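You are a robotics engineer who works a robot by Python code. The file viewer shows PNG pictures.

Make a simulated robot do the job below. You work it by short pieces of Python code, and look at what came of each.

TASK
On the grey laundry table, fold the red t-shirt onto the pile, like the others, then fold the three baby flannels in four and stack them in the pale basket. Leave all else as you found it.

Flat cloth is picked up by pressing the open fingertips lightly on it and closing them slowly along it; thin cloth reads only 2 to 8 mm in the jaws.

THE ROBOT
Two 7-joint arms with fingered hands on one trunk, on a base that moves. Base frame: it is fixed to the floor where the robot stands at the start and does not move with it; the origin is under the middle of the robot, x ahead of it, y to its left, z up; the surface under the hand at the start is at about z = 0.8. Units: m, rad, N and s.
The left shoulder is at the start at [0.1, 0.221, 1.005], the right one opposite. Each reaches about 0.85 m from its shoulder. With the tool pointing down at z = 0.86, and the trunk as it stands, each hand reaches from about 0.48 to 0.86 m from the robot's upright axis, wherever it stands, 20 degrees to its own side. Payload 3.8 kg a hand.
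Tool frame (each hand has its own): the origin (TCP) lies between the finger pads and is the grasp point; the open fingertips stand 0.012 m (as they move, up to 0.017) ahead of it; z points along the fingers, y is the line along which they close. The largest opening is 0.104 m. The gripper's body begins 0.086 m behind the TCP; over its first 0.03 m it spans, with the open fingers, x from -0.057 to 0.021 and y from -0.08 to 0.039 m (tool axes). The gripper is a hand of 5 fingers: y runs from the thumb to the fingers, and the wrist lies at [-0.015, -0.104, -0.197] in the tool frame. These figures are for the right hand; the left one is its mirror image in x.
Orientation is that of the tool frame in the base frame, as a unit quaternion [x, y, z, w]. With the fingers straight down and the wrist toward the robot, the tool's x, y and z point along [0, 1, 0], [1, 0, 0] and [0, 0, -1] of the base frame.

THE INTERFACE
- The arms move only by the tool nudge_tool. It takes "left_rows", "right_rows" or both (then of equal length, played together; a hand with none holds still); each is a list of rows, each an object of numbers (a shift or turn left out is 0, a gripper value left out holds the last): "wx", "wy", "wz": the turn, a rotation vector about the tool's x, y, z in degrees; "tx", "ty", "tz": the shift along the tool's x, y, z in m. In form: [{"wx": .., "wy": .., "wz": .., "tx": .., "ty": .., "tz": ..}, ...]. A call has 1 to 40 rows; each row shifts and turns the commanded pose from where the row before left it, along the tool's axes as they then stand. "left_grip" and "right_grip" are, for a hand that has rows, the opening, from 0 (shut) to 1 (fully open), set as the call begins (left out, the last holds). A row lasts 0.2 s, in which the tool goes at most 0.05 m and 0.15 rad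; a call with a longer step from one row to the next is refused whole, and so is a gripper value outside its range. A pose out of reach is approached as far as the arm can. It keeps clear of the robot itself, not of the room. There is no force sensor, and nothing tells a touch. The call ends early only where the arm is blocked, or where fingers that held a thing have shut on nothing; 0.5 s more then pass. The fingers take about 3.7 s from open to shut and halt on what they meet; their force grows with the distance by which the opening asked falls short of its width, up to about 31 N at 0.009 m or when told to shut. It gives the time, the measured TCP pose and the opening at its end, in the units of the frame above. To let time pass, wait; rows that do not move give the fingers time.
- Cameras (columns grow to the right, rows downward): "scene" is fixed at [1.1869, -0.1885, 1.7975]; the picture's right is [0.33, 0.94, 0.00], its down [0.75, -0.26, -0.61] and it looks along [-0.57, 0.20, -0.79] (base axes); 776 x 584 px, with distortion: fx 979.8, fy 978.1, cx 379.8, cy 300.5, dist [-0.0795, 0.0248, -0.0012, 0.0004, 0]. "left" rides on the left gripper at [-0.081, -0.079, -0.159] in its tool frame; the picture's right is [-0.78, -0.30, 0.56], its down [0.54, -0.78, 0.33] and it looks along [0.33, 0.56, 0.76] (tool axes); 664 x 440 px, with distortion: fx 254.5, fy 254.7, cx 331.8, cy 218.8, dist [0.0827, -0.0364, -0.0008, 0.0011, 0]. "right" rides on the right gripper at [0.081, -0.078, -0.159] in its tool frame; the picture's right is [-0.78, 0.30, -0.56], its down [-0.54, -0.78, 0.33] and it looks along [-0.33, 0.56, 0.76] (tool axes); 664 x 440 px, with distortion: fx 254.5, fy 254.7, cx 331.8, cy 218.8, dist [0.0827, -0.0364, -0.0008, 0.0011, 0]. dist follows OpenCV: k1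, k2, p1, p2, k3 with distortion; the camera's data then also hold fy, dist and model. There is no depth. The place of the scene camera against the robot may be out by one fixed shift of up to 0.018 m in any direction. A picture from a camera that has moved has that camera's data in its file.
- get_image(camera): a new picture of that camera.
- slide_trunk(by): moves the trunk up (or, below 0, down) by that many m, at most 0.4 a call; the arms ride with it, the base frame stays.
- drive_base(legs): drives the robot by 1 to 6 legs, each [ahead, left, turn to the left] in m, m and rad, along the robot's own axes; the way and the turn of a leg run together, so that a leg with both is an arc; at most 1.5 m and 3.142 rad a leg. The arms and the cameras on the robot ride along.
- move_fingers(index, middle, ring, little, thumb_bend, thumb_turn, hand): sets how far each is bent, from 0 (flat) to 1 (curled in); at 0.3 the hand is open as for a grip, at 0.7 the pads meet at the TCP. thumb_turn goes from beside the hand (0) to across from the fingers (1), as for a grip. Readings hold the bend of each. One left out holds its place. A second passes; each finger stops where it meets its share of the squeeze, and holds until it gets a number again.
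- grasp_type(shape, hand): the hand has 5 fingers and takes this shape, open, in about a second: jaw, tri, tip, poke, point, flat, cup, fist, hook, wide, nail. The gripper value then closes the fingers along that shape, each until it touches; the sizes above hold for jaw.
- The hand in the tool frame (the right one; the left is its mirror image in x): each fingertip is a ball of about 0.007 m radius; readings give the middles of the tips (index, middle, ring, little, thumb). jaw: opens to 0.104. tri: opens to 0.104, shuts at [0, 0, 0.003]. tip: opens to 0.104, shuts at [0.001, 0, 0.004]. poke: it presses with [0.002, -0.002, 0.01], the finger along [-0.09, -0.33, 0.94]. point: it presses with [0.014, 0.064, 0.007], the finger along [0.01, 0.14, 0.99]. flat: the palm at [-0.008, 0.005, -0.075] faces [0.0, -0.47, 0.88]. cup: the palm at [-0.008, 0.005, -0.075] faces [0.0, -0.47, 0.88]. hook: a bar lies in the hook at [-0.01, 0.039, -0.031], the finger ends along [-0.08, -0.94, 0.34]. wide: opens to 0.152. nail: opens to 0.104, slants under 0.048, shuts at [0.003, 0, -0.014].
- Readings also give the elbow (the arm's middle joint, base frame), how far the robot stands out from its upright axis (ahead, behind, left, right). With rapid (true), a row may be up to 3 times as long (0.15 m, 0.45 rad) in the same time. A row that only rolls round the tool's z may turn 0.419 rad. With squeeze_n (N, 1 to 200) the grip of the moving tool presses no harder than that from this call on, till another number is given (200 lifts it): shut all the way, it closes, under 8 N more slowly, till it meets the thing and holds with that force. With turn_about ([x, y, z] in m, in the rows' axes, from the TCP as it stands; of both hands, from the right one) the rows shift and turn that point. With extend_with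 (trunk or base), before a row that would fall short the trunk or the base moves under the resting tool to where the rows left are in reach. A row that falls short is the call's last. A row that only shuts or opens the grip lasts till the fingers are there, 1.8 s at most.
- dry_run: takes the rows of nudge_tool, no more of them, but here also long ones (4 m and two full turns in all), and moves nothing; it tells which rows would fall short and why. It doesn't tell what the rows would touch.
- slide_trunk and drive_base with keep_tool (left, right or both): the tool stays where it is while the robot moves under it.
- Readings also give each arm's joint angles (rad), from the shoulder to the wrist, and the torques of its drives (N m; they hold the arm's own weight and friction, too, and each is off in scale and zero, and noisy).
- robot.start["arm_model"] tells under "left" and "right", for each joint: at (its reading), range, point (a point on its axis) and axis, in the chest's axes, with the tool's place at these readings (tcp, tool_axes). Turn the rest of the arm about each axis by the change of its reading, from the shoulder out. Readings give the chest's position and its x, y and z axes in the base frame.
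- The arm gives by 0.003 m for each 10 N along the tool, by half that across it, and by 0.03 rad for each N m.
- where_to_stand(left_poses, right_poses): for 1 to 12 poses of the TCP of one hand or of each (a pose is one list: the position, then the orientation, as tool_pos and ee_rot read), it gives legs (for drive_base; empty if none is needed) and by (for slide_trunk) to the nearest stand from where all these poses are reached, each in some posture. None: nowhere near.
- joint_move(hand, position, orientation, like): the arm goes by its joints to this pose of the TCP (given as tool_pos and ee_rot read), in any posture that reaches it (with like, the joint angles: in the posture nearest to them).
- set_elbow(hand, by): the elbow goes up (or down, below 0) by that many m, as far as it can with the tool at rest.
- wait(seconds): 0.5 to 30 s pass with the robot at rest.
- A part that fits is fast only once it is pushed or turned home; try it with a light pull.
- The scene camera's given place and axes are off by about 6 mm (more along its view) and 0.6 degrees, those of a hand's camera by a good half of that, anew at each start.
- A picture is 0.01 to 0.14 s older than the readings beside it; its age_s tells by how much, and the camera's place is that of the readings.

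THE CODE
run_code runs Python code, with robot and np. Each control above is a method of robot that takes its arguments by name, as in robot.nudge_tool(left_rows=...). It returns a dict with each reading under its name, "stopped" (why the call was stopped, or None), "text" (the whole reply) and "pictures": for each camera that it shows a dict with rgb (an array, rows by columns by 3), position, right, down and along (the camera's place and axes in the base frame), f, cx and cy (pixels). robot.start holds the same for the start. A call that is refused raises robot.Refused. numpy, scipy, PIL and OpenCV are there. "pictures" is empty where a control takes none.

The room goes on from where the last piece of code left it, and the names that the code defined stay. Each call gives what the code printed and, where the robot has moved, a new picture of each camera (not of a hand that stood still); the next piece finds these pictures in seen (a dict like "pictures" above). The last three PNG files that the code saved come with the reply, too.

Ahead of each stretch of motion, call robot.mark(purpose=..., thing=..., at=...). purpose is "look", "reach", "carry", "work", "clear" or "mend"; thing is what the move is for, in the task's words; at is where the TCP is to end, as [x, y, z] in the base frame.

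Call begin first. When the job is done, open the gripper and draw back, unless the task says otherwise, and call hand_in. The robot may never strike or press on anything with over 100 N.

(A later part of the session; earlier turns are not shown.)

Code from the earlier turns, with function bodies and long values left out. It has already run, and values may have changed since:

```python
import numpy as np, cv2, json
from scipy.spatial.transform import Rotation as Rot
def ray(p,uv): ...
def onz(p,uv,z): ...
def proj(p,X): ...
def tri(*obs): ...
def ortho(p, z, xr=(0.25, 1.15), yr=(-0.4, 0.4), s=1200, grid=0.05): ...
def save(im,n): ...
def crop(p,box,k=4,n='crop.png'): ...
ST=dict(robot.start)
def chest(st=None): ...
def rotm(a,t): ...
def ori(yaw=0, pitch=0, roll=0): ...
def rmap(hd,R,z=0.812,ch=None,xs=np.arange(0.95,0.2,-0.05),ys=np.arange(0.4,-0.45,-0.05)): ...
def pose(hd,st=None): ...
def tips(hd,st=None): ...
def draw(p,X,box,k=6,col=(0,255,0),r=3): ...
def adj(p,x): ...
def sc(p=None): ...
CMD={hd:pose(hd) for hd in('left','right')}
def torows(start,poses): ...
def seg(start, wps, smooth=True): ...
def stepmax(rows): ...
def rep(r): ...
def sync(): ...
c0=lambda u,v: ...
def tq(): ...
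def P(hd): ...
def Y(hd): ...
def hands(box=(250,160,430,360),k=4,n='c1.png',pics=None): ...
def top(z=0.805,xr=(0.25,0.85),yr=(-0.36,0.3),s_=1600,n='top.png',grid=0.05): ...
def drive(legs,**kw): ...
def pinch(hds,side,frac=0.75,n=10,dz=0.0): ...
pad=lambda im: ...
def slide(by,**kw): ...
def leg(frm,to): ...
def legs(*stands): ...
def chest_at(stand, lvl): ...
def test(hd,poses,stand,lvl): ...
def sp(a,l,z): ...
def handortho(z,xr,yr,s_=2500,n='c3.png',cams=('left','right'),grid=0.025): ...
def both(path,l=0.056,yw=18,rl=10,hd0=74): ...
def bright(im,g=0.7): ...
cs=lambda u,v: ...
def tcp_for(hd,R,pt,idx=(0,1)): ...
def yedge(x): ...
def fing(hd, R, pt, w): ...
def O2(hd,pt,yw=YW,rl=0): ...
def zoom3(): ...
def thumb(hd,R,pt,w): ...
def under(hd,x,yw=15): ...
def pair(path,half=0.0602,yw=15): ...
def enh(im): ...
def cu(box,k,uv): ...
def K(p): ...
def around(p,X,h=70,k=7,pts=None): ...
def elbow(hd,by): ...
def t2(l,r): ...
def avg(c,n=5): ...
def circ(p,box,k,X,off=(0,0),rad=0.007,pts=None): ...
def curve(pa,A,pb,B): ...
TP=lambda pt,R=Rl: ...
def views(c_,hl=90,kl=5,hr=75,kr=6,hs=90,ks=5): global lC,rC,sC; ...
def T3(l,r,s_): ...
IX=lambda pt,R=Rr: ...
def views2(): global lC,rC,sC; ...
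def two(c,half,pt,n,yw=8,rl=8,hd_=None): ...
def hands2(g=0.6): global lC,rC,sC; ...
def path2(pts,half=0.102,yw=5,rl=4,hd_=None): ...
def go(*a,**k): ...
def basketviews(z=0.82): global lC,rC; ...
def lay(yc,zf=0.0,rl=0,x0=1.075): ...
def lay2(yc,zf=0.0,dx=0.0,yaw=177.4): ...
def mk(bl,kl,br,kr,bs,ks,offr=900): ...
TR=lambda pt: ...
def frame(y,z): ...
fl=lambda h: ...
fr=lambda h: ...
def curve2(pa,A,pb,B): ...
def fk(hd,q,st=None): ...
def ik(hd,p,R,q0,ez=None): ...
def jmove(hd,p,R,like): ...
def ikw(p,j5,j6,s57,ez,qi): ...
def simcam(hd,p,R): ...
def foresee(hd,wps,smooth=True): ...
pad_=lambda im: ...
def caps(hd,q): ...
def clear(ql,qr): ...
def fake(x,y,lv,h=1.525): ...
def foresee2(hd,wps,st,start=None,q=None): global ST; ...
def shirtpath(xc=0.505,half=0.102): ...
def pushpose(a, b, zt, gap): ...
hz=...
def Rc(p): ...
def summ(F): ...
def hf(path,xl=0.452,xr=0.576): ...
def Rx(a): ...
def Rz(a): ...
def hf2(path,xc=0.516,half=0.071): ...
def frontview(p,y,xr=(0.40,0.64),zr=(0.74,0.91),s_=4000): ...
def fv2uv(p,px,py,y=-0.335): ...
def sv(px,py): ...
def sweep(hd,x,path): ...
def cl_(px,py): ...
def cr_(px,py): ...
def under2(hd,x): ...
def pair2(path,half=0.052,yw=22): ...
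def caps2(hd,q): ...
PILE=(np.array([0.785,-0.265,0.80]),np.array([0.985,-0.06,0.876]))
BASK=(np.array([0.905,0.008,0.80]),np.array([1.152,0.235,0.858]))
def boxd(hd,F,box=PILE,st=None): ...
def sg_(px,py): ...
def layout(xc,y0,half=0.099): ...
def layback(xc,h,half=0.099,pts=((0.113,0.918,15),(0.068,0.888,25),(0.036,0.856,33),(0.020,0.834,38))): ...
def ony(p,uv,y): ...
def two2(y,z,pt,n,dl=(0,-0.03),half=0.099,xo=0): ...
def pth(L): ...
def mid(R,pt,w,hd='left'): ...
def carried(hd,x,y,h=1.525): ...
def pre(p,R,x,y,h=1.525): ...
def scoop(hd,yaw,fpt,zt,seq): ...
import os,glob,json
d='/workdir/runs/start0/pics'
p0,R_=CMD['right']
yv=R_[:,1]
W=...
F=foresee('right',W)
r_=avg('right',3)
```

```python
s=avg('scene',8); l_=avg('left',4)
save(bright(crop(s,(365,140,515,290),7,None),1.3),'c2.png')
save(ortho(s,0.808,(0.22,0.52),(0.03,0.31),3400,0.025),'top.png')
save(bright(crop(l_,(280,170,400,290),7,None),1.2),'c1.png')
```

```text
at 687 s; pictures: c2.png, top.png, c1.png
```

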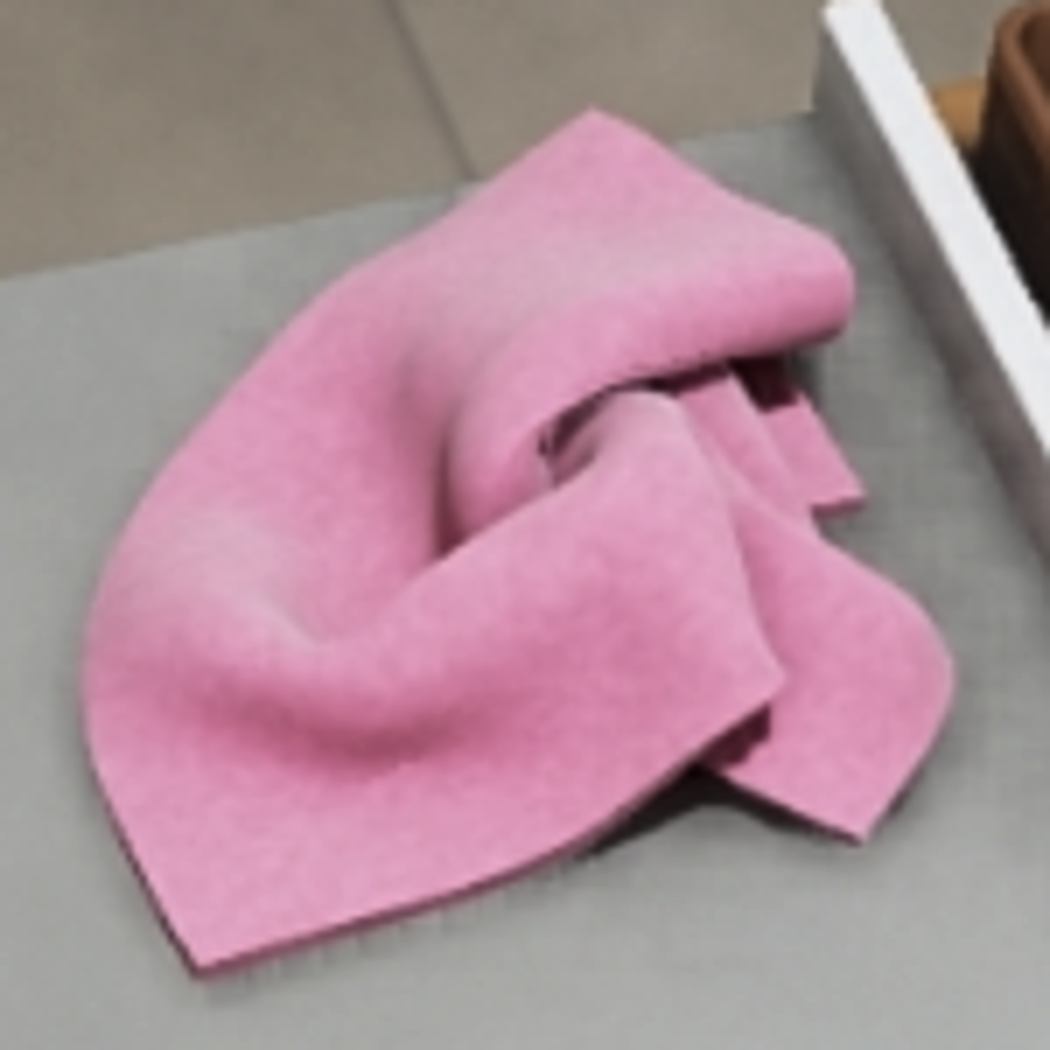

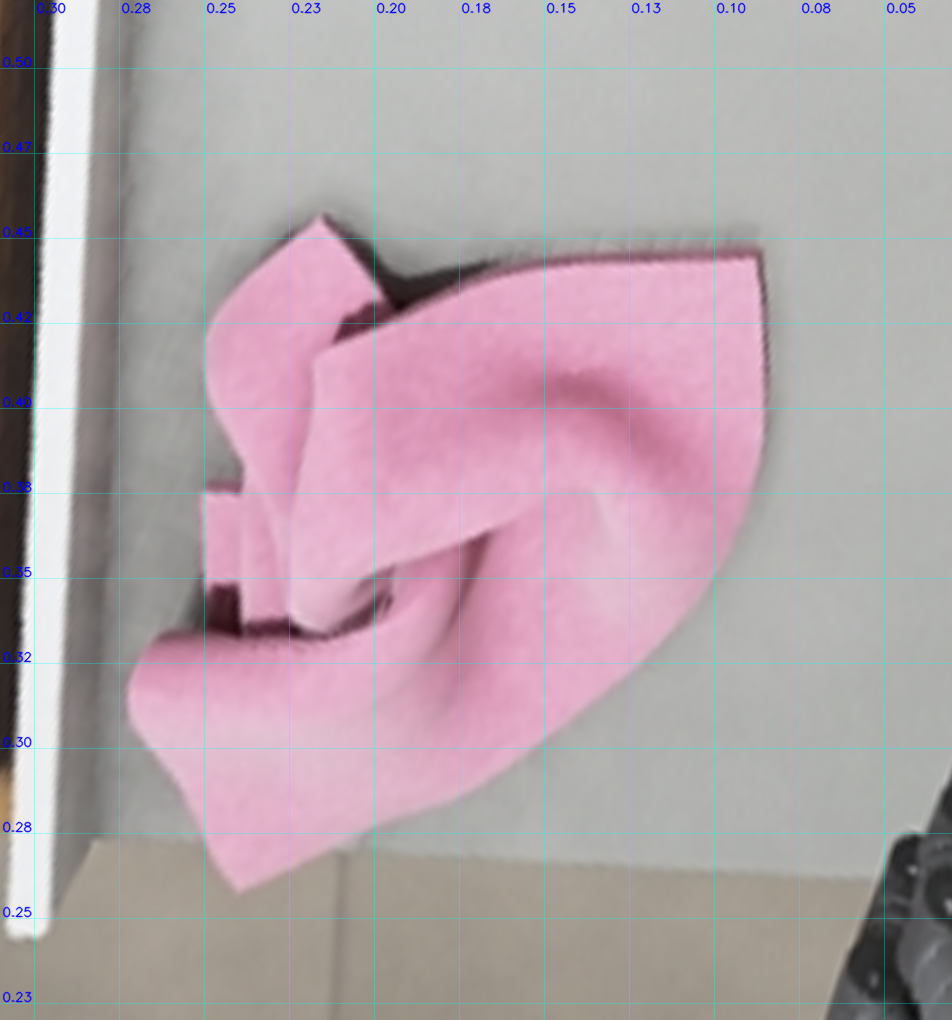

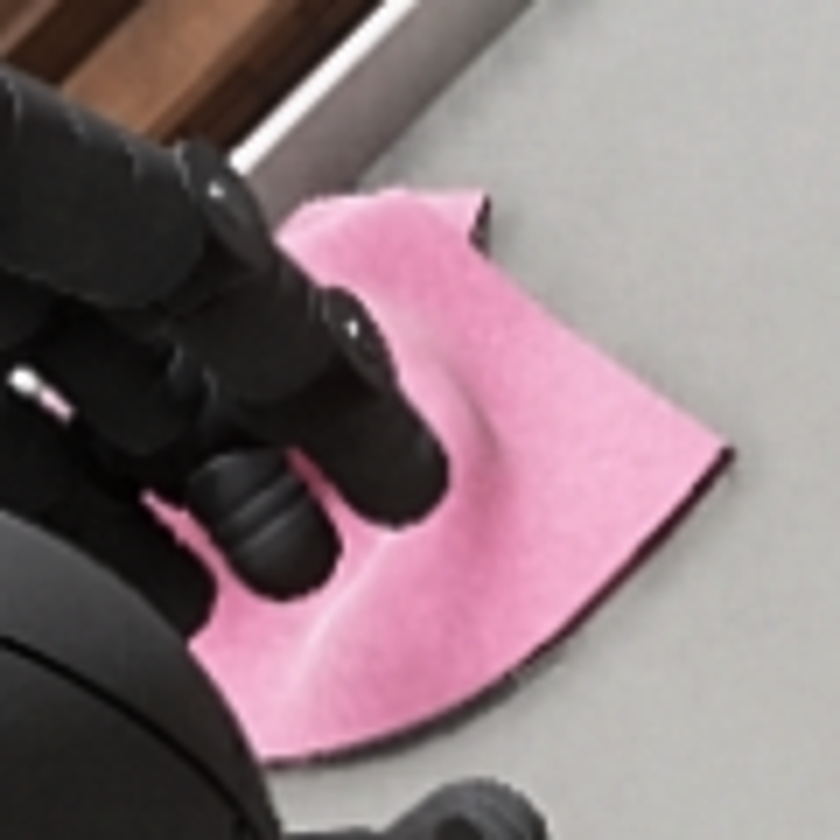

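```python
print({k:v for k,v in ST.items() if k not in('text',)})
print([yedge(x) for x in (0.3,0.55,0.7)])
print(open('/workdir/runs/start0/old.txt').read()[:10] if False else '')
```

```text
{'stopped': None, 'time_s': 687.0, 'left_tool_pos': [0.3933, -0.0253, 0.9302], 'left_ee_rot': [0.171, 0.973, 0.156, 0.029], 'left_gripper_width': 0.0313, 'left_shape': 'jaw', 'left_bend': [0.58, 0.58, 0.58, 0.58, 0.57, 1.0], 'left_fingertips': [[-0.0065, 0.0233, 0.0047], [0.0121, 0.0224, 0.004], [0.0263, 0.0229, 0.0001], [0.0416, 0.0248, -0.0117], [0.0001, -0.0229, 0.0027]], 'left_joint angles': [0.531, 1.55, -0.794, 2.101, 0.775, -0.396, 0.717], 'left_joint torques': [8.21, 8.85, 7.28, 1.81, -0.11, 0.88, 0.0], 'left_elbow': [0.1672, -0.443, 1.185], 'right_tool_pos': [0.9853, 0.0714, 0.9746], 'right_ee_rot': [-0.019, 0.992, 0.122, -0.004], 'right_gripper_width': 0.0316, 'right_shape': 'jaw', 'right_bend': [0.59, 0.58, 0.58, 0.58, 0.57, 1.0], 'right_fingertips': [[0.0063, 0.022, 0.0044], [-0.0113, 0.0224, 0.0039], [-0.0277, 0.0231, -0.0006], [-0.0435, 0.0254, -0.0116], [-0.0008, -0.0229, 0.0036]], 'right_joint angles': [1.121, 1.087, -1.075, 1.738, 0.826, -0.862, 0.682], 'right_joint torques': [13.34, 4.22, 8.02, 1.86, -0.47, 0.56, -0.02], 'right_elbow': [1.151, -0.3731, 1.132], 'trunk travel left (down, up)': [-0.275, 0.181], 'robot x, y, heading': [0.6729, -0.5273, 1.523], 'stands out': [0.66, 0.39, 0.58, 0.54], 'chest position': [0.6754, -0.5357, 1.204], 'chest axes': [[0.0445, 0.9952, -0.0873], [-0.999, 0.0446, -0.0002], [0.0037, 0.0872, 0.9962]], 'pictures': {'scene': {'position': array([ 1.187, -0.189,  1.798]), 'right': array([0.329, 0.945, 0.   ]), 'down': array([ 0.751, -0.261, -0.607]), 'along': array([-0.573,  0.199, -0.795]), 'f': 979.8, 'cx': 379.8, 'cy': 300.5, 'fy':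 978.1, 'dist': array([-0.08 ,  0.025, -0.001,  0.   ,  0.   ]), 'model': 'radial', 'age_s': 0.045, 'rgb': array([[[163, 160, 151],
        [161, 157, 148],
        [160, 157, 149],
        ...,
        [142, 138, 131],
        [141, 138, 134],
        [143, 141, 135]],

       [[166, 163, 157],
        [164, 161, 153],
        [167, 163, 155],
        ...,
        [144, 142, 136],
        [142, 141, 134],
        [145, 143, 136]],

       [[164, 161, 155],
        [165, 162, 154],
        [166, 162, 155],
        ...,
        [146, 142, 137],
        [143, 141, 135],
        [147, 143, 136]],

       ...,

       [[147, 141, 129],
        [148, 138, 129],
        [145, 135, 126],
        ...,
        [175, 211, 239],
        [173, 210, 238],
        [176, 210, 238]],

       [[147, 138, 129],
        [147, 138, 129],
        [145, 136, 127],
        ...,
        [173, 210, 236],
        [177, 212, 239],
        [175, 211, 237]],

       [[143, 135, 125],
        [141, 134, 124],
        [144, 135, 125],
        ...,
        [171, 208, 233],
        [176, 212, 237],
        [177, 213, 239]]], shape=(584, 776, 3), dtype=uint8)}, 'right': {'position': array([ 0.434, -0.128,  1.122]), 'right': array([ 0.294, -0.778,  0.556]), 'down': array([-0.776, -0.534, -0.337]), 'along': array([ 0.558, -0.332, -0.76 ]), 'f': 254.5, 'cx': 331.8, 'cy': 218.8, 'fy': 254.7, 'dist': array([ 0.083, -0.036, -0.001,  0.001,  0.   ]), 'model': 'radial', 'age_s': 0.014, 'rgb': array([[[187, 237, 180],
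        [184, 236, 178],
        [181, 235, 175],
        ...,
        [180, 172, 159],
        [176, 169, 155],
        [160, 157, 144]],

       [[186, 240, 183],
        [181, 235, 175],
        [178, 233, 174],
        ...,
        [181, 173, 159],
        [180, 170, 157],
        [173, 168, 153]],

       [[190, 246, 186],
        [181, 237, 175],
        [176, 231, 170],
        ...,
        [179, 170, 158],
        [178, 170, 155],
        [177, 172, 157]],

       ...,

       [[196, 194, 188],
        [200, 197, 191],
        [200, 200, 190],
        ...,
        [ 56,  52,  53],
        [ 54,  52,  52],
        [ 60,  54,  54]],

       [[201, 198, 192],
        [200, 197, 192],
        [202, 199, 193],
        ...,
        [ 53,  50,  50],
        [ 53,  48,  49],
        [ 54,  47,  52]],

       [[198, 195, 192],
        [199, 195, 193],
        [201, 197, 192],
        ...,
        [ 50,  46,  47],
        [ 53,  46,  51],
        [ 56,  49,  52]]], shape=(440, 664, 3), dtype=uint8)}, 'left': {'position': array([0.381, 0.159, 1.137]), 'right': array([-0.288, -0.779, -0.557]), 'down': array([-0.78 ,  0.529, -0.336]), 'along': array([ 0.556,  0.338, -0.76 ]), 'f': 254.5, 'cx': 331.8, 'cy': 218.8, 'fy': 254.7, 'dist': array([ 0.083, -0.036, -0.001,  0.001,  0.   ]), 'model': 'radial', 'age_s': 0.037, 'rgb': array([[[195, 183, 166],
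        [180, 169, 152],
        [155, 143, 128],
        ...,
        [202, 104, 105],
        [206, 109, 109],
        [208, 111, 110]],

       [[193, 182, 164],
        [154, 145, 126],
        [137, 124, 106],
        ...,
        [204, 105, 104],
        [205, 107, 105],
        [206, 108, 106]],

       [[180, 169, 151],
        [157, 146, 129],
        [129, 117,  99],
        ...,
        [207, 108, 106],
        [207, 108, 107],
        [206, 108, 106]],

       ...,

       [[ 37,  34,  37],
        [ 40,  36,  37],
        [ 39,  36,  33],
        ...,
        [189, 189, 186],
        [187, 186, 184],
        [188, 186, 184]],

       [[ 42,  36,  37],
        [ 40,  35,  35],
        [ 42,  39,  38],
        ...,
        [185, 184, 183],
        [184, 184, 181],
        [186, 183, 181]],

       [[ 40,  37,  38],
        [ 40,  36,  37],
        [ 40,  37,  37],
        ...,
        [181, 178, 178],
        [183, 182, 179],
        [187, 184, 179]]], shape=(440, 664, 3), dtype=uint8)}}, 'arm_model': {'left': {'at': [1.72159, 1.28823, -0.75957, 2.30279, 1.41913, -1.7174, 0.91979], 'range': [[-1.15192, 2.96706], [-0.40143, 2.56563], [-2.56563, 2.56563], [0.03491, 2.51327], [-2.86234, 2.86234], [-2.00713, 2.00713], [-3.00197, 3.00197]], 'point': [[0.0396, 0.1521, 0.0002], [0.0396, 0.2211, 0.0002], [0.0638, 0.3052, 0.0039], [0.1362, 0.4958, 0.0366], [0.1762, 0.4308, 0.1144], [0.2255, 0.2558, 0.2436], [0.271, 0.2561, 0.2127]], 'axis': [[0.0, -1.0, 0.0], [-0.1505, 0.0, 0.9886], [-0.2756, -0.9603, -0.042], [0.7921, -0.2022, -0.576], [-0.2209, 0.7847, -0.5792], [-0.4429, -0.6098, -0.6572], [-0.8273, -0.0045, 0.5617]], 'slides': [False, False, False, False, False, False, False], 'tcp': [0.3881, 0.2416, 0.0907], 'tool_axes': [[-0.0065, 1.0, -0.0015], [0.9465, 0.0066,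 0.3227], [0.3227, 0.0007, -0.9465]]}, 'right': {'at': [1.7551, 1.09293, -0.90164, 2.16962, 1.26222, -1.70536, 0.94091], 'range': [[-1.15192, 2.96706], [-0.40143, 2.56563], [-2.56563, 2.56563], [0.03491, 2.51327], [-2.86234, 2.86234], [-2.00713, 2.00713], [-3.00197, 3.00197]], 'point': [[0.0396, -0.1521, 0.0002], [0.0396, -0.2211, 0.0002], [0.0792, -0.2989, 0.0076], [0.1885, -0.4698, 0.0466], [0.2318, -0.4016, 0.12], [0.2801, -0.2236, 0.2452], [0.3256, -0.2234, 0.2144]], 'axis': [[0.0, -1.0, 0.0], [0.1837, 0.0, -0.983], [0.452, -0.888, 0.0844], [-0.6855, -0.2853, 0.6698], [0.2166, 0.7985, 0.5617], [0.4541, -0.5918, 0.6661], [0.8274, 0.0027, -0.5617]], 'slides': [False, False, False, False, False, False, False], 'tcp': [0.4426, -0.2079, 0.0923], 'tool_axes': [[-0.0004, 1.0, 0.0042], [0.9465, -0.001, 0.3227], [0.3227, 0.0041, -0.9465]]}}, "left joints allow a turn about the tool's z of": [0.0, -2.443], "right joints allow a turn about the tool's z of": [2.793, -2.094], 'cut short': 'leg 2', 'left hand out of reach, approached as far as the arm can': 'row 1', 'stopped in row 5 (right hand)': 'the arm was blocked; the commanded pose is now the measured one', 'the left hand was carried 0.012 m aside': '', 'the right hand was carried 0.011 m aside': ''}
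[-0.319275, -0.33065, -0.337475]
at 687 s; pictures: none, as the robot has not moved
```

```python
cands=[]
for f in glob.glob(d+'/*_left.json')+glob.glob(d+'/*_right.json'):
    j=json.load(open(f)); o=np.array(j['position'])
    X=np.array([0.31,-0.29,0.25]); v=X-o; v/=np.linalg.norm(v)
    zc=v@np.array(j['along']); 
    if zc<0.3: continue
    u=254*(v@np.array(j['right']))/zc+332; w_=254*(v@np.array(j['down']))/zc+219
    t=(o[2]-0.8)/(o[2]-0.25); Q=o+(X-o)*t
    if 10<u<654 and 10<w_<430 and (Q[0]<0.24 or Q[1]<-0.34): cands.append((int(os.path.basename(f).split('_')[0]),os.path.basename(f),np.round(o,2).tolist(),int(u),int(w_)))
cands.sort(); last=None
for c in cands:
    if c[2]!=last: print(c)
    last=c[2]
```

```text
(145, '145_left.json', [0.44, -0.47, 0.98], 410, 425)
(146, '146_right.json', [0.5, -0.48, 0.97], 102, 317)
(148, '148_left.json', [0.44, -0.47, 0.98], 410, 425)
(148, '148_right.json', [0.5, -0.48, 0.97], 102, 317)
(149, '149_left.json', [0.44, -0.47, 0.98], 410, 425)
(150, '150_right.json', [0.5, -0.48, 0.97], 102, 317)
(155, '155_left.json', [0.47, -0.38, 0.99], 403, 383)
(156, '156_right.json', [0.52, -0.4, 0.99], 137, 266)
(158, '158_left.json', [0.47, -0.38, 0.99], 403, 383)
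(158, '158_right.json', [0.52, -0.4, 0.99], 137, 266)
(161, '161_left.json', [0.5, -0.43, 0.99], 376, 354)
(162, '162_right.json', [0.54, -0.43, 0.99], 164, 241)
(164, '164_left.json', [0.5, -0.43, 0.99], 376, 354)
(164, '164_right.json', [0.54, -0.43, 0.99], 164, 241)
(200, '200_left.json', [0.5, -0.41, 1.03], 395, 386)
(201, '201_right.json', [0.54, -0.41, 1.03], 146, 272)
(203, '203_left.json', [0.5, -0.41, 1.03], 395, 386)
(203, '203_right.json', [0.54, -0.41, 1.03], 146, 272)
(978, '978_right.json', [0.67, -0.36, 0.98], 155, 274)
(982, '982_right.json', [0.66, -0.36, 0.94], 157, 270)
(986, '986_right.json', [0.66, -0.42, 0.94], 183, 274)
(993, '993_right.json', [0.64, -0.36, 1.04], 154, 262)
(1109, '1109_left.json', [0.47, -0.41, 1.04], 388, 355)
(1111, '1111_right.json', [0.56, -0.41, 1.04], 167, 249)
(1114, '1114_left.json', [0.47, -0.41, 1.04], 388, 355)
(1114, '1114_right.json', [0.56, -0.41, 1.04], 167, 249)
(1116, '1116_left.json', [0.46, -0.51, 1.01], 392, 385)
(1118, '1118_right.json', [0.56, -0.51, 1.01], 153, 274)
(1121, '1121_left.json', [0.46, -0.51, 1.01], 392, 385)
(1121, '1121_right.json', [0.56, -0.51, 1.01], 153, 274)
(1123, '1123_left.json', [0.46, -0.51, 1.01], 392, 385)
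(1123, '1123_right.json', [0.56, -0.51, 1.01], 153, 274)
(1125, '1125_left.json', [0.46, -0.51, 1.01], 392, 385)
(1125, '1125_right.json', [0.56, -0.51, 1.01], 153, 274)
at 687 s; pictures: none, as the robot has not moved
```

```python
ims=[]
for n_ in ['148_right','148_left','1121_right','1121_left']:
    im=cv2.cvtColor(cv2.imread('%s/%s.png'%(d,n_)),cv2.COLOR_BGR2RGB)
    ims.append(bright(cv2.resize(im,(930,616),interpolation=cv2.INTER_CUBIC),0.6))
save(np.vstack([np.hstack(ims[:2]),np.hstack(ims[2:])]),'c1.png')
```

```text
at 687 s; pictures: c1.png
```

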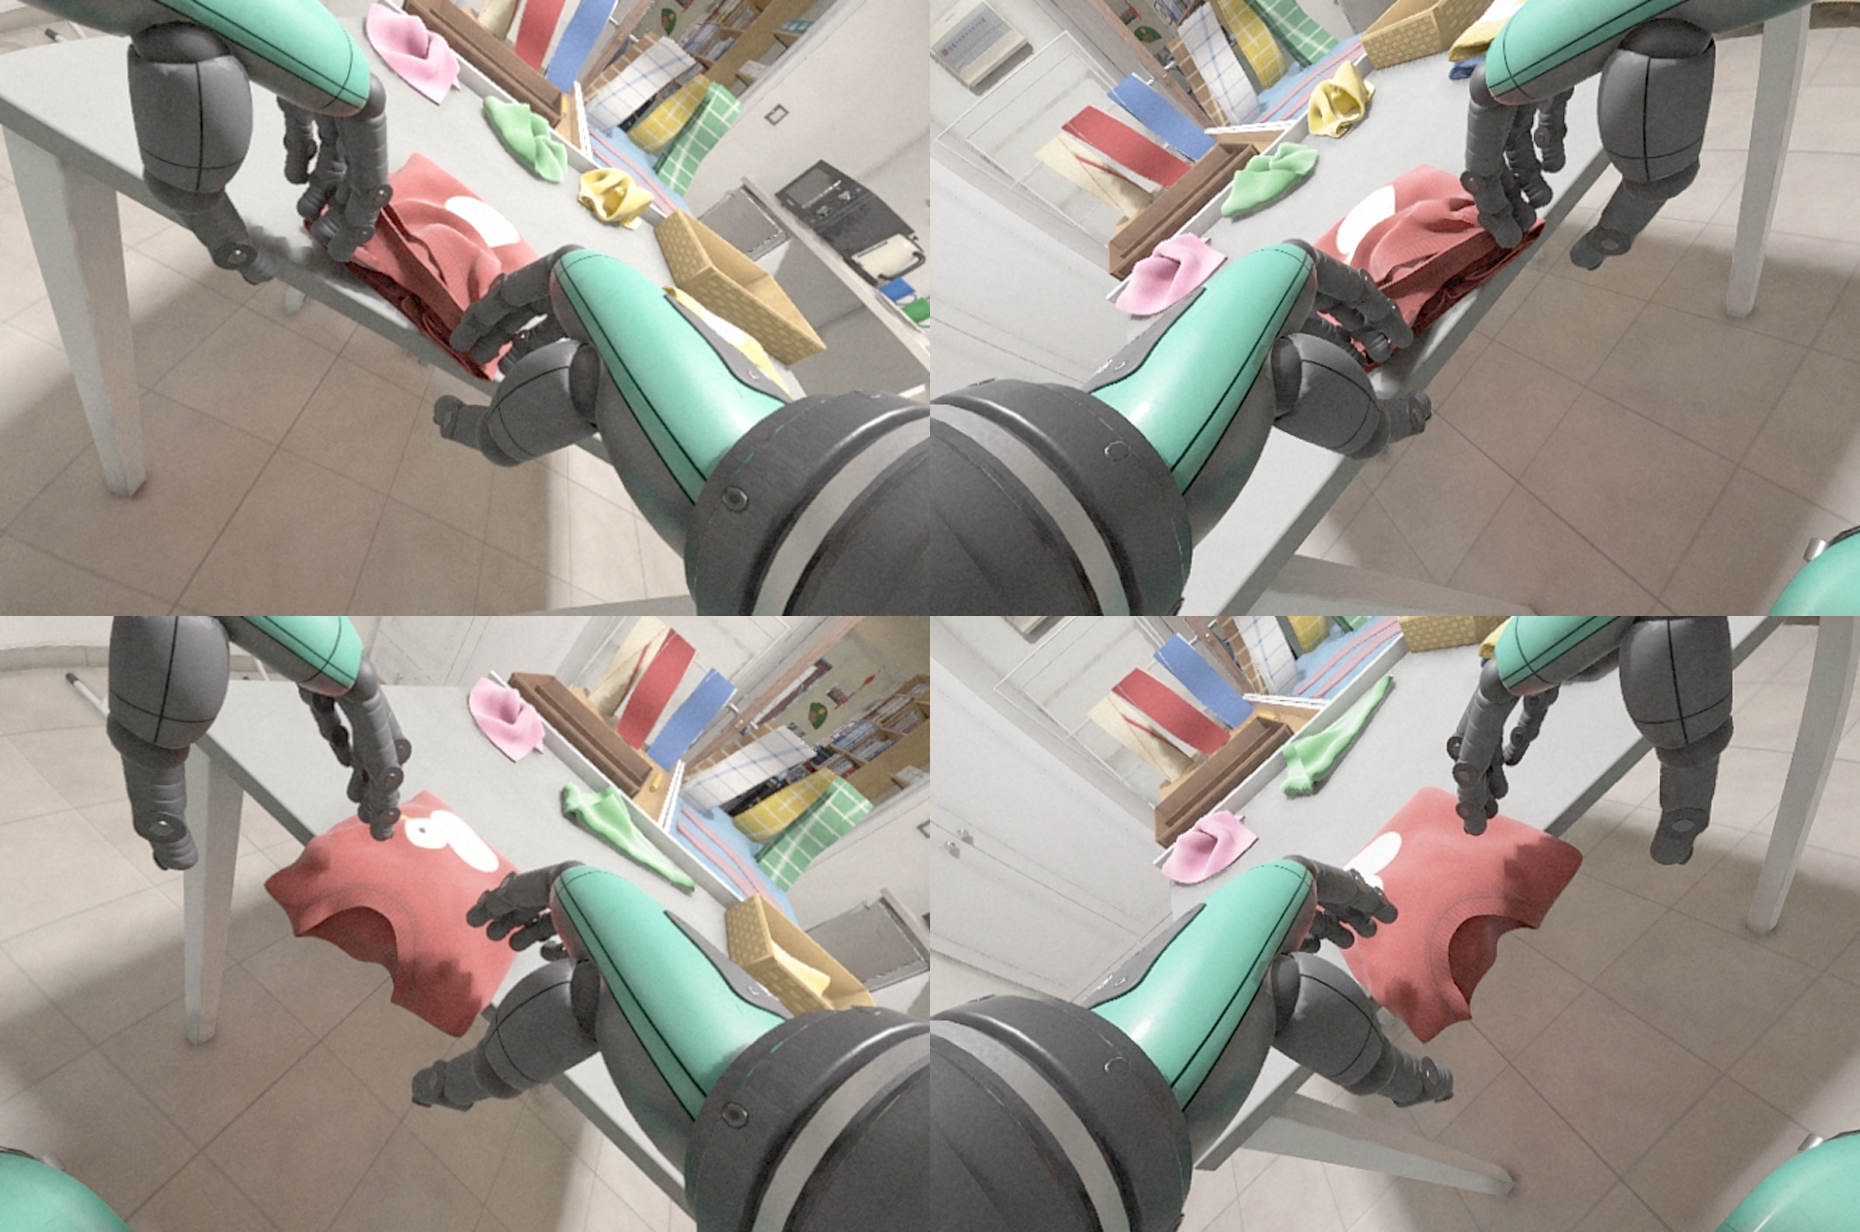

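```python
def loadp(n_):
    j=json.load(open('%s/%s.json'%(d,n_))); p={k:(np.array(v) if isinstance(v,list) else v) for k,v in j.items()}
    p['rgb']=cv2.cvtColor(cv2.imread('%s/%s.png'%(d,n_)),cv2.COLOR_BGR2RGB); return p
a,b,c=loadp('148_right'),loadp('1121_right'),loadp('1121_left')
print(onz(a,(89,352),0),onz(b,(143,305),0),onz(c,((1510-930)/1.4,(1182-616)/1.4),0))
# base outline in the scene picture taken with the base at (0.526,-0.68)
e=loadp('1305_scene')
for z in (0.2,0.3):
    print(z,[np.round(onz(e,uv,z)[0],2).tolist() for uv in [(0,497),(25,500),(50,512)]])
for z in (0.2,0.3):
    print(z,[np.round(onz(s,uv,z)[0],2).tolist() for uv in [(50,560),(75,552),(100,550)]])
for z in (0.2,0.3):
    print(z,[np.round(onz(b,uv,z)[0],2).tolist() for uv in [(0,380),(40,392),(90,438)]],[np.round(onz(c,uv,z)[0],2).tolist() for uv in [(660,368),(630,382),(580,438)]])
```

```text
[[ 0.289 -0.291  0.   ]] [[ 0.297 -0.286  0.   ]] [[ 0.285 -0.282  0.   ]]
0.2 [[0.23, -0.58, 0.2], [0.25, -0.54, 0.2], [0.29, -0.5, 0.2]]
0.3 [[0.29, -0.56, 0.3], [0.31, -0.52, 0.3], [0.35, -0.48, 0.3]]
0.2 [[0.38, -0.51, 0.2], [0.38, -0.47, 0.2], [0.39, -0.43, 0.2]]
0.3 [[0.43, -0.49, 0.3], [0.43, -0.45, 0.3], [0.44, -0.41, 0.3]]
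0.2 [[0.3, -0.57, 0.2], [0.36, -0.55, 0.2], [0.49, -0.55, 0.2]] [[0.73, -0.58, 0.2], [0.68, -0.56, 0.2], [0.53, -0.56, 0.2]]
0.3 [[0.33, -0.57, 0.3], [0.39, -0.54, 0.3], [0.5, -0.54, 0.3]] [[0.7, -0.57, 0.3], [0.65, -0.55, 0.3], [0.52, -0.55, 0.3]]
at 687 s; pictures: none, as the robot has not moved
```

```python
BX,BY=0.60,-0.535
st=fake(BX,BY,0.17)
bx,by,bh=ST['robot x, y, heading']
def chk(hd,W,nm,q=None,s0=None):
    F=foresee2(hd,W,st,s0 or carried(hd,BX,BY),q); print(nm,hd,summ(F),boxd(hd,F,PILE,st),np.round(F[-1,4:],2)); return F,(W[-1][0],W[-1][1])
FR,sR=chk('right',[(np.array([0.65,0.07,0.93]),ori(95,12),6),(np.array([0.43,0.095,0.86]),ori(92,10),8),(np.array([0.43,0.095,0.816]),ori(92,10),3)],'A')
FR,sR=chk('right',[(np.array([0.50,0.03,0.83]),ori(100,10),5),(np.array([0.68,-0.01,0.83]),ori(125,10),8)],'drag',FR[-1,4:],sR)
FL,sL=chk('left',[(np.array([0.47,-0.04,0.86]),ori(73,12),6),(np.array([0.47,-0.04,0.818]),ori(73,12),3)],'B')
print(clear(FL[-1,4:],FR[-1,4:]))
for y0_ in (-0.06,-0.03,0.0):
    xc,y0=0.58,y0_
    L=[two2(y0,1.08,14,12,(0,0)),two2(y0+.015,1.052,13,2,(0,0)),two2(y0+.055,1.022,10,2,(0,0)),two2(y0+.10,0.982,8,3,(0,0)),two2(y0+.14,0.945,8,3,(0,0)),two2(y0+.12,0.925,15,3,(0,0)),two2(y0+.076,0.895,25,3,(0,0)),two2(y0+.042,0.86,33,3,(0,0)),two2(y0+.024,0.834,38,3,(0,0))]
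    a=pth(L)
    F1,_=chk('left',a['left'],'lay %.2f'%y0,FL[-1,4:],sL); F2,s2=chk('right',a['right'],'lay %.2f'%y0,FR[-1,4:],sR)
    F3,s3=chk('right',[(np.array([0.65,y0+0.03,0.89]),ori(120,20),6),(np.array([0.58,y0+0.075,0.86]),ori(178,0),8),(np.array([0.58,y0+0.075,0.817]),ori(178,0),3)],'ridge',F2[-1,4:],s2)
    F4,s4=chk('right',[(np.array([0.6,y0+0.075,0.97]),ori(172,0),6),(np.array([0.86,0.12,1.03]),ori(117,15),9),(np.array([1.02,0.2,0.96]),ori(87,28),8),(np.array([1.013,0.068,0.88]),ori(87,37),8)],'basket',F3[-1,4:],s3)
```

```text
A right ez 1.071 err 0.088 q4max 1.81 q6 -1.21..-0.79 q1 1.12..1.31 0.11 [ 1.21 -0.4  -1.57  0.48  0.38 -0.79  1.29]
drag right ez 1.075 err 0.000 q4max 1.76 q6 -1.06..-0.52 q1 1.22..1.37 0.05 [ 1.37  0.77 -1.78  1.76  0.66 -0.52  0.84]
B left ez 1.032 err 0.000 q4max 2.19 q6 -0.95..-0.55 q1 0.52..0.58 0.257 [ 0.52  0.94 -0.94  2.03  0.24 -0.87  0.91]
0.11098986947195585
lay -0.06 left ez 0.987 err 0.000 q4max 2.35 q6 -1.52..-0.72 q1 0.16..0.96 0.233 [ 0.16  0.82 -0.79  2.03 -0.7  -0.72  1.51]
lay -0.06 right ez 1.064 err 0.000 q4max 2.27 q6 -1.38..-0.65 q1 1.09..1.75 0.028 [ 1.09  0.73 -1.83  1.96 -0.54 -1.21  1.94]
ridge right ez 1.081 err 0.000 q4max 2.07 q6 -1.12..-0.17 q1 1.15..1.92 0.039 [ 1.38  0.21 -1.69  0.93  2.06 -0.89 -1.12]
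basket right ez 1.064 err 0.000 q4max 1.59 q6 -0.97..-0.20 q1 0.43..1.82 0.049 [ 0.43  1.09 -0.65  1.59 -0.29 -0.31  1.47]
lay -0.03 left ez 0.975 err 0.000 q4max 2.28 q6 -1.48..-0.65 q1 0.20..1.01 0.233 [ 0.2   0.75 -0.73  1.94 -0.63 -0.65  1.42]
lay -0.03 right ez 1.063 err 0.000 q4max 2.16 q6 -1.32..-0.64 q1 1.09..1.76 0.028 [ 1.09  0.7  -1.78  1.87 -0.51 -1.14  1.93]
ridge right ez 1.080 err 0.000 q4max 1.97 q6 -1.05..0.87 q1 1.16..2.01 0.039 [ 1.63 -0.1  -2.57  0.62  0.09  0.87  1.57]
basket right ez 1.197 err 0.000 q4max 1.59 q6 -0.60..0.83 q1 1.74..2.28 0.049 [ 1.8   1.1  -2.45  1.59 -0.7  -0.6   2.56]
lay 0.00 left ez 0.964 err 0.000 q4max 2.24 q6 -1.45..-0.59 q1 0.25..1.07 0.233 [ 0.25  0.67 -0.69  1.84 -0.56 -0.59  1.32]
lay 0.00 right ez 1.060 err 0.000 q4max 2.05 q6 -1.27..-0.63 q1 1.09..1.76 0.028 [ 1.09  0.66 -1.73  1.77 -0.49 -1.06  1.92]
ridge right ez 1.078 err 0.057 q4max 1.86 q6 -1.18..-0.17 q1 1.16..1.85 0.039 [ 1.34 -0.16 -1.45  0.19  2.01 -1.08 -1.46]
basket right ez 1.046 err 0.012 q4max 1.59 q6 -1.17..-0.28 q1 0.34..1.61 0.049 [ 0.34  1.02 -0.51  1.59 -0.15 -0.3   1.24]
at 687 s; pictures: none, as the robot has not moved
```

```python
for (x,y,h) in [(0.60,-0.535,1.525),(0.59,-0.53,1.525),(0.60,-0.54,1.65)]:
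    st=fake(x,y,0.17,h)
    for yaw,pt in [(92,10),(105,12),(115,12),(135,12)]:
        F=foresee2('right',[(np.array([0.65,0.07,0.93]),ori(100,14),6),(np.array([0.43,0.095,0.86]),ori(yaw,pt),8),(np.array([0.43,0.095,0.816]),ori(yaw,pt),3)],st,carried('right',x,y,h))
        print(x,y,h,yaw,pt,summ(F),np.round(F[-1,4:],2))
q=Rot.from_matrix(ori(100,11)).as_quat()
r=robot.where_to_stand(right_poses=[[0.43,0.095,0.816,*map(float,q)]]); print(r['text'])
```

```text
0.6 -0.535 1.525 92 10 ez 1.067 err 0.088 q4max 1.81 q6 -1.15..-0.79 q1 1.12..1.31 [ 1.21 -0.4  -1.57  0.48  0.38 -0.79  1.29]
0.6 -0.535 1.525 105 12 ez 1.067 err 0.000 q4max 1.81 q6 -1.10..-0.70 q1 1.12..1.20 [ 1.16 -0.38 -1.36  0.49  0.31 -0.7   0.97]
0.6 -0.535 1.525 115 12 ez 1.069 err 0.000 q4max 1.81 q6 -1.09..-0.60 q1 1.12..1.21 [ 1.16 -0.3  -1.35  0.56  0.48 -0.6   0.71]
0.6 -0.535 1.525 135 12 ez 1.071 err 0.000 q4max 1.81 q6 -1.09..-0.48 q1 1.12..1.23 [ 1.18 -0.33 -1.21  0.37  1.15 -0.48 -0.29]
0.59 -0.53 1.525 92 10 ez 1.065 err 0.032 q4max 1.81 q6 -1.17..-0.84 q1 1.12..1.25 [ 1.22 -0.4  -1.57  0.49  0.4  -0.84  1.27]
0.59 -0.53 1.525 105 12 ez 1.065 err 0.000 q4max 1.81 q6 -1.11..-0.76 q1 1.12..1.19 [ 1.13 -0.28 -1.37  0.65  0.28 -0.76  1.  ]
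0.59 -0.53 1.525 115 12 ez 1.065 err 0.000 q4max 1.81 q6 -1.09..-0.65 q1 1.12..1.19 [ 1.14 -0.22 -1.36  0.69  0.45 -0.65  0.75]
0.59 -0.53 1.525 135 12 ez 1.070 err 0.000 q4max 1.81 q6 -1.09..-0.51 q1 1.12..1.22 [ 1.16 -0.21 -1.29  0.57  1.07 -0.51 -0.11]
0.6 -0.54 1.65 92 10 ez 1.064 err 0.000 q4max 1.83 q6 -1.21..-0.92 q1 1.10..1.20 [ 1.16 -0.28 -1.32  0.57  0.21 -0.95  1.23]
0.6 -0.54 1.65 105 12 ez 1.060 err 0.000 q4max 1.83 q6 -1.14..-0.83 q1 1.10..1.18 [ 1.13 -0.13 -1.34  0.78  0.26 -0.83  1.06]
0.6 -0.54 1.65 115 12 ez 1.059 err 0.000 q4max 1.83 q6 -1.12..-0.71 q1 1.10..1.18 [ 1.13 -0.06 -1.33  0.82  0.4  -0.71  0.84]
0.6 -0.54 1.65 135 12 ez 1.066 err 0.000 q4max 1.83 q6 -1.12..-0.52 q1 1.10..1.21 [ 1.16 -0.03 -1.32  0.74  0.97 -0.52  0.1 ]
legs: [[0.0, 0.15, 0.0]]
by: -0.2
at 687 s; pictures: scene
```

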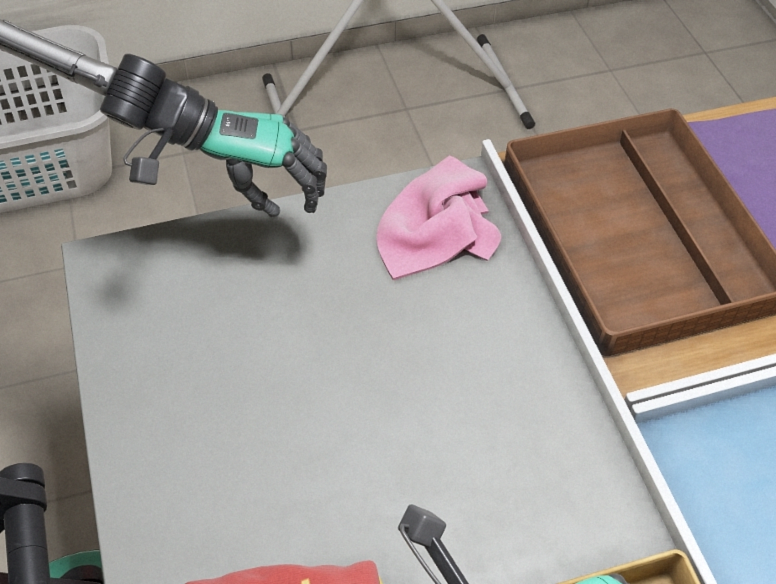

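```python
robot.mark(purpose='reach',thing='pink flannel (near corner)',at=[0.425,0.098,0.817])
drive(legs((0.597,-0.539,1.64)))
print(P('left'),P('right'),ST['right_elbow'],ST['left_elbow'])
W=[(np.array([0.66,0.085,0.93]),ori(102,12),6),(np.array([0.47,0.095,0.875]),ori(105,9),6),(np.array([0.426,0.095,0.85]),ori(105,8),3)]
F=foresee('right',W+[(np.array([0.426,0.098,0.816]),ori(105,7),3)]); print(summ(F),boxd('right',F),np.round(F[-1,4:],2),min(clear(np.array(ST['left_joint angles']),f[4:]) for f in F))
go(right=W+[(np.array([0.426,0.098,0.816]),ori(105,7),3)],dry=True);
```

```text
t 688.5 stopped None base [0.5985, -0.5421, 1.642]
  left [ 0.259 -0.073  0.93 ] dev mm [0. 0. 0.] deg [0. 0. 0.] w 0.0313 [0.58, 0.58, 0.58, 0.58, 0.57, 1.0]
  right [0.836 0.091 0.975] dev mm [0. 0. 0.] deg [0. 0. 0.] w 0.0316 [0.59, 0.58, 0.58, 0.58, 0.57, 1.0]
[ 0.259 -0.073  0.93 ] [0.836 0.091 0.975] [1.052, -0.331, 1.131] [0.083, -0.5127, 1.185]
ez 1.075 err 0.000 q4max 1.75 q6 -1.07..-0.76 q1 1.12..1.21 0.114 [ 1.19 -0.28 -1.3   0.48  0.44 -0.76  0.87] 0.07157307997833026
{'right_rows': array([0.037, 0.012])}
every row is in reach
right fingertips at the last pose, as now bent (base frame): [[0.416, 0.118, 0.815], [0.432, 0.122, 0.815], [0.448, 0.127, 0.819], [0.463, 0.132, 0.831], [0.433, 0.076, 0.811]]
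at 688 s; pictures: scene, right, left
```

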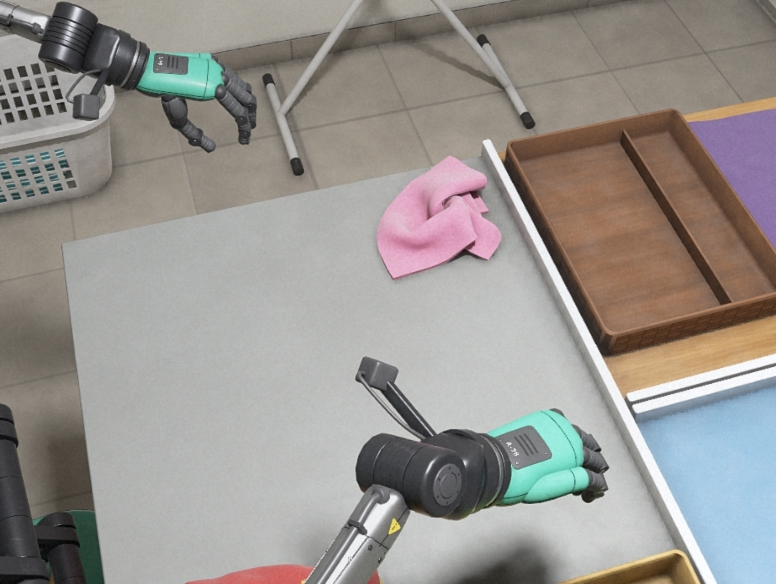

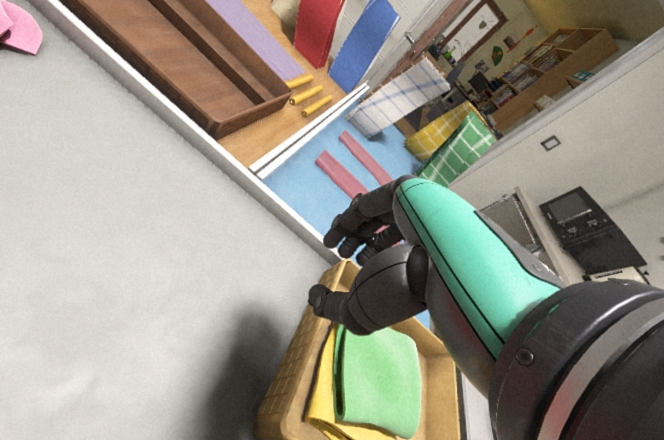

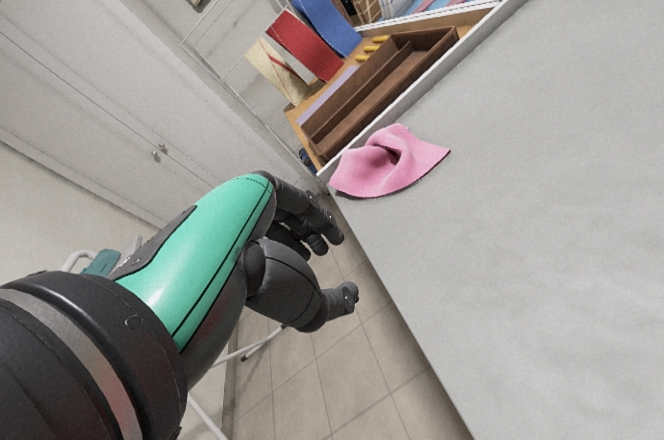

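```python
W=[(np.array([0.66,0.085,0.93]),ori(104,12),6),(np.array([0.48,0.093,0.875]),ori(108,10),6),(np.array([0.427,0.093,0.85]),ori(109,9),3)]
r=go(right=W); print(ST['right_joint angles'],ST['right_elbow'])
handortho(0.807,(0.24,0.52),(0.03,0.29),2600,'c3.png',cams=('left','right'))
l_=avg('left',3); r_=avg('right',3)
save(np.hstack([crop(l_,(310,100,490,220),5,None),crop(r_,(200,170,380,290),5,None)]),'c1.png')
```

```text
t 692.0 stopped None base [0.5989, -0.5419, 1.642]
  left [ 0.261 -0.072  0.93 ] dev mm [1.8 0.8 0.2] deg [-0.1  0.1  0. ] w 0.0313 [0.58, 0.58, 0.58, 0.58, 0.57, 1.0]
  right [0.429 0.093 0.851] dev mm [1.6 0.  0.7] deg [ 0.1 -0.1 -0.1] w 0.0316 [0.59, 0.58, 0.58, 0.58, 0.57, 1.0]
[1.241, -0.106, -1.407, 0.803, 0.506, -0.84, 0.929] [0.7392, -0.232, 1.0891]
at 692 s; pictures: scene, right, c3.png, c1.png
```

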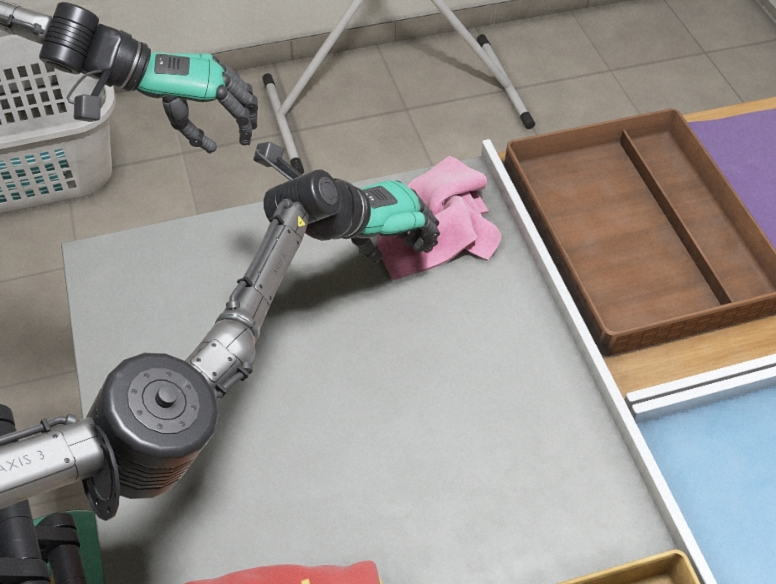

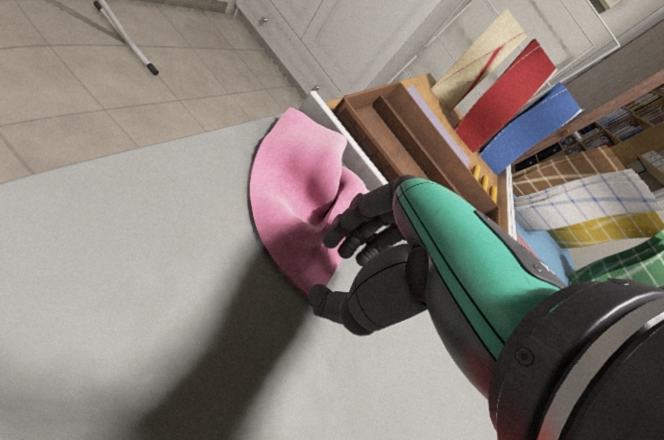

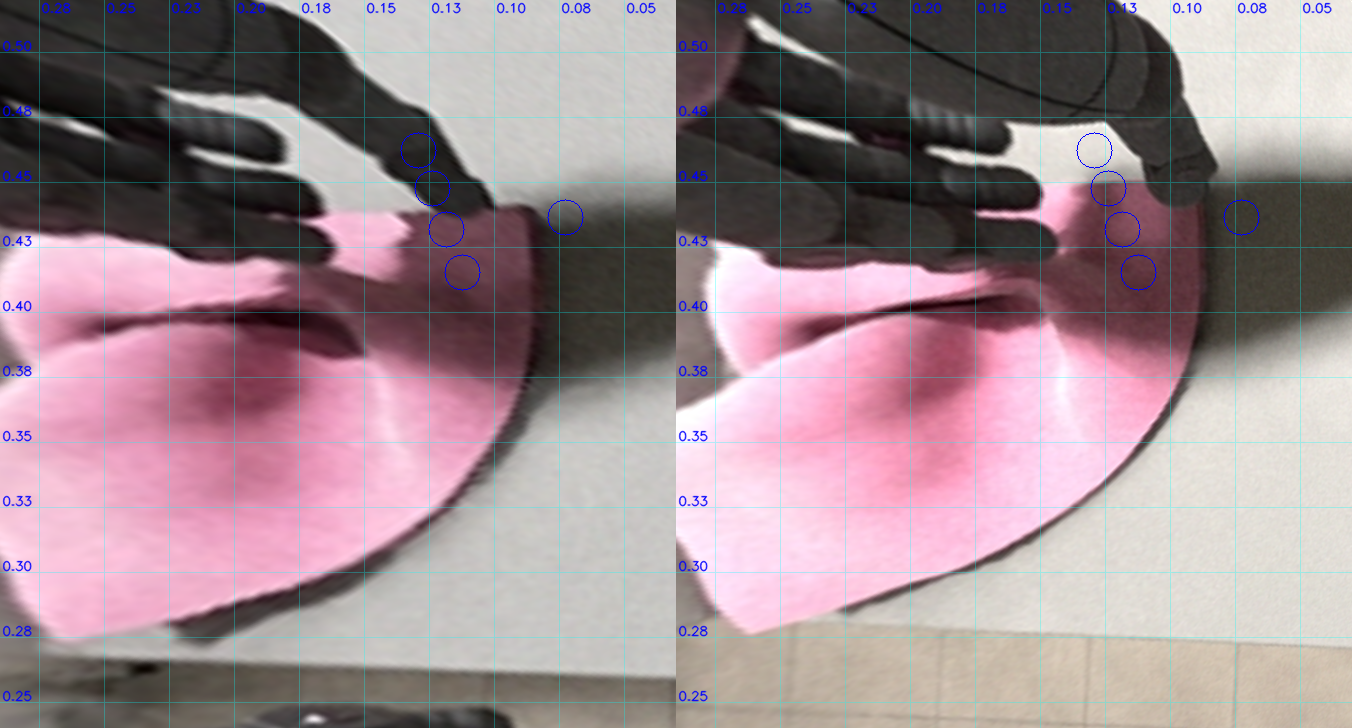

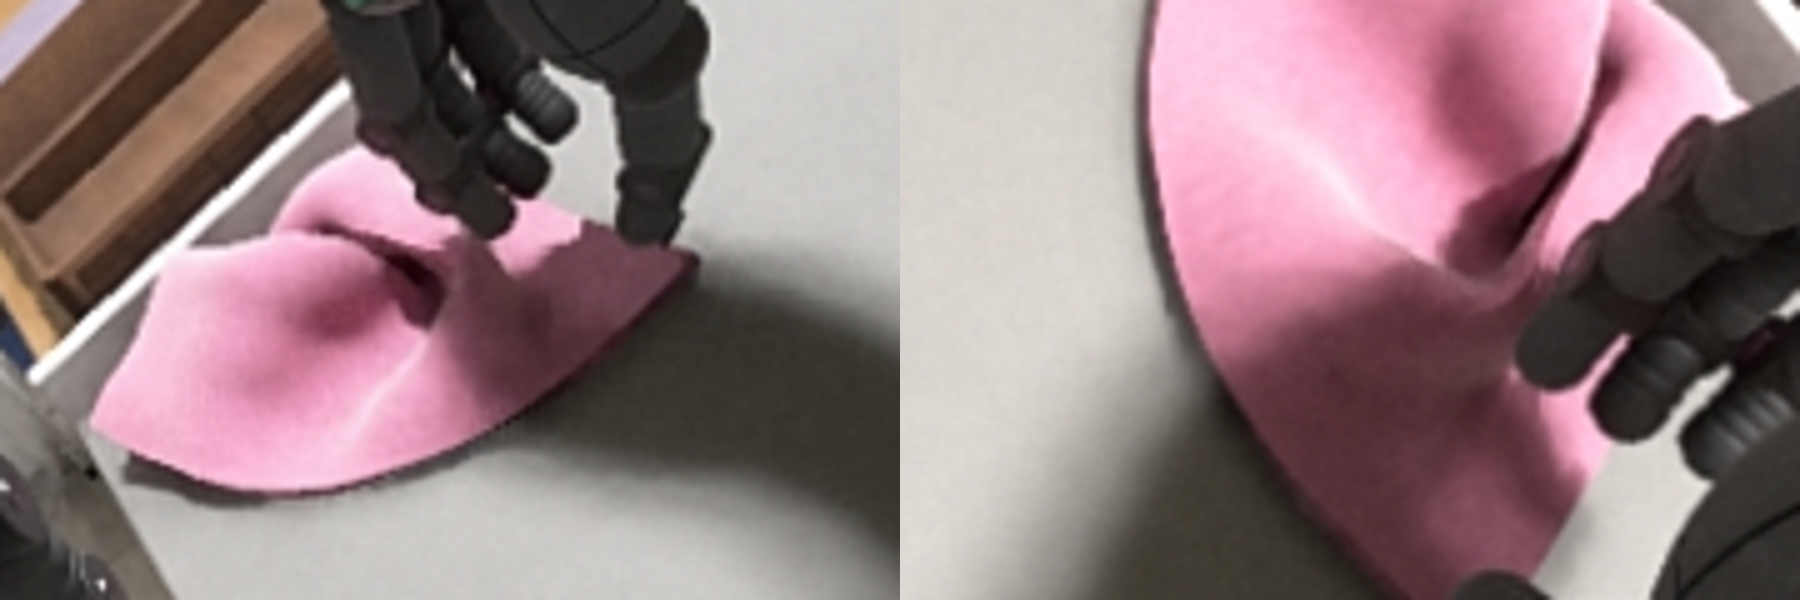

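```python
Rg=ori(108,7)
pg=thumb('right',Rg,(0.4335,0.0765,0.8095),0.0316); print(pg)
W=[(pg+[0,0,0.012],Rg,2),(pg,Rg,3)]
F=foresee('right',W); print(summ(F),np.round(F[-1,4:],2))
if F[:,3].max()<0.002:
    r=go(right=W); print(tips('right'))
    hz(bl=(340,110,500,230),br=(240,200,400,320),g=0.7)
```

```text
[0.427 0.098 0.815]
ez 1.088 err 0.000 q4max 0.68 q6 -0.79..-0.72 q1 1.22..1.23 [ 1.22 -0.25 -1.4   0.51  0.55 -0.72  0.84]
t 693.5 stopped None base [0.599, -0.542, 1.642]
  left [ 0.262 -0.073  0.931] dev mm [2.5 0.  0.6] deg [-0.1  0.1  0. ] w 0.0313 [0.58, 0.58, 0.58, 0.58, 0.57, 1.0]
  right [0.428 0.098 0.819] dev mm [1.8 0.4 3.3] deg [ 0.1 -0.1  0.1] w 0.0321 [0.59, 0.58, 0.58, 0.58, 0.57, 1.0]
[[0.415 0.117 0.817]
 [0.432 0.123 0.818]
 [0.448 0.128 0.822]
 [0.462 0.134 0.833]
 [0.435 0.077 0.814]]
at 693 s; pictures: scene, right, c1.png
```

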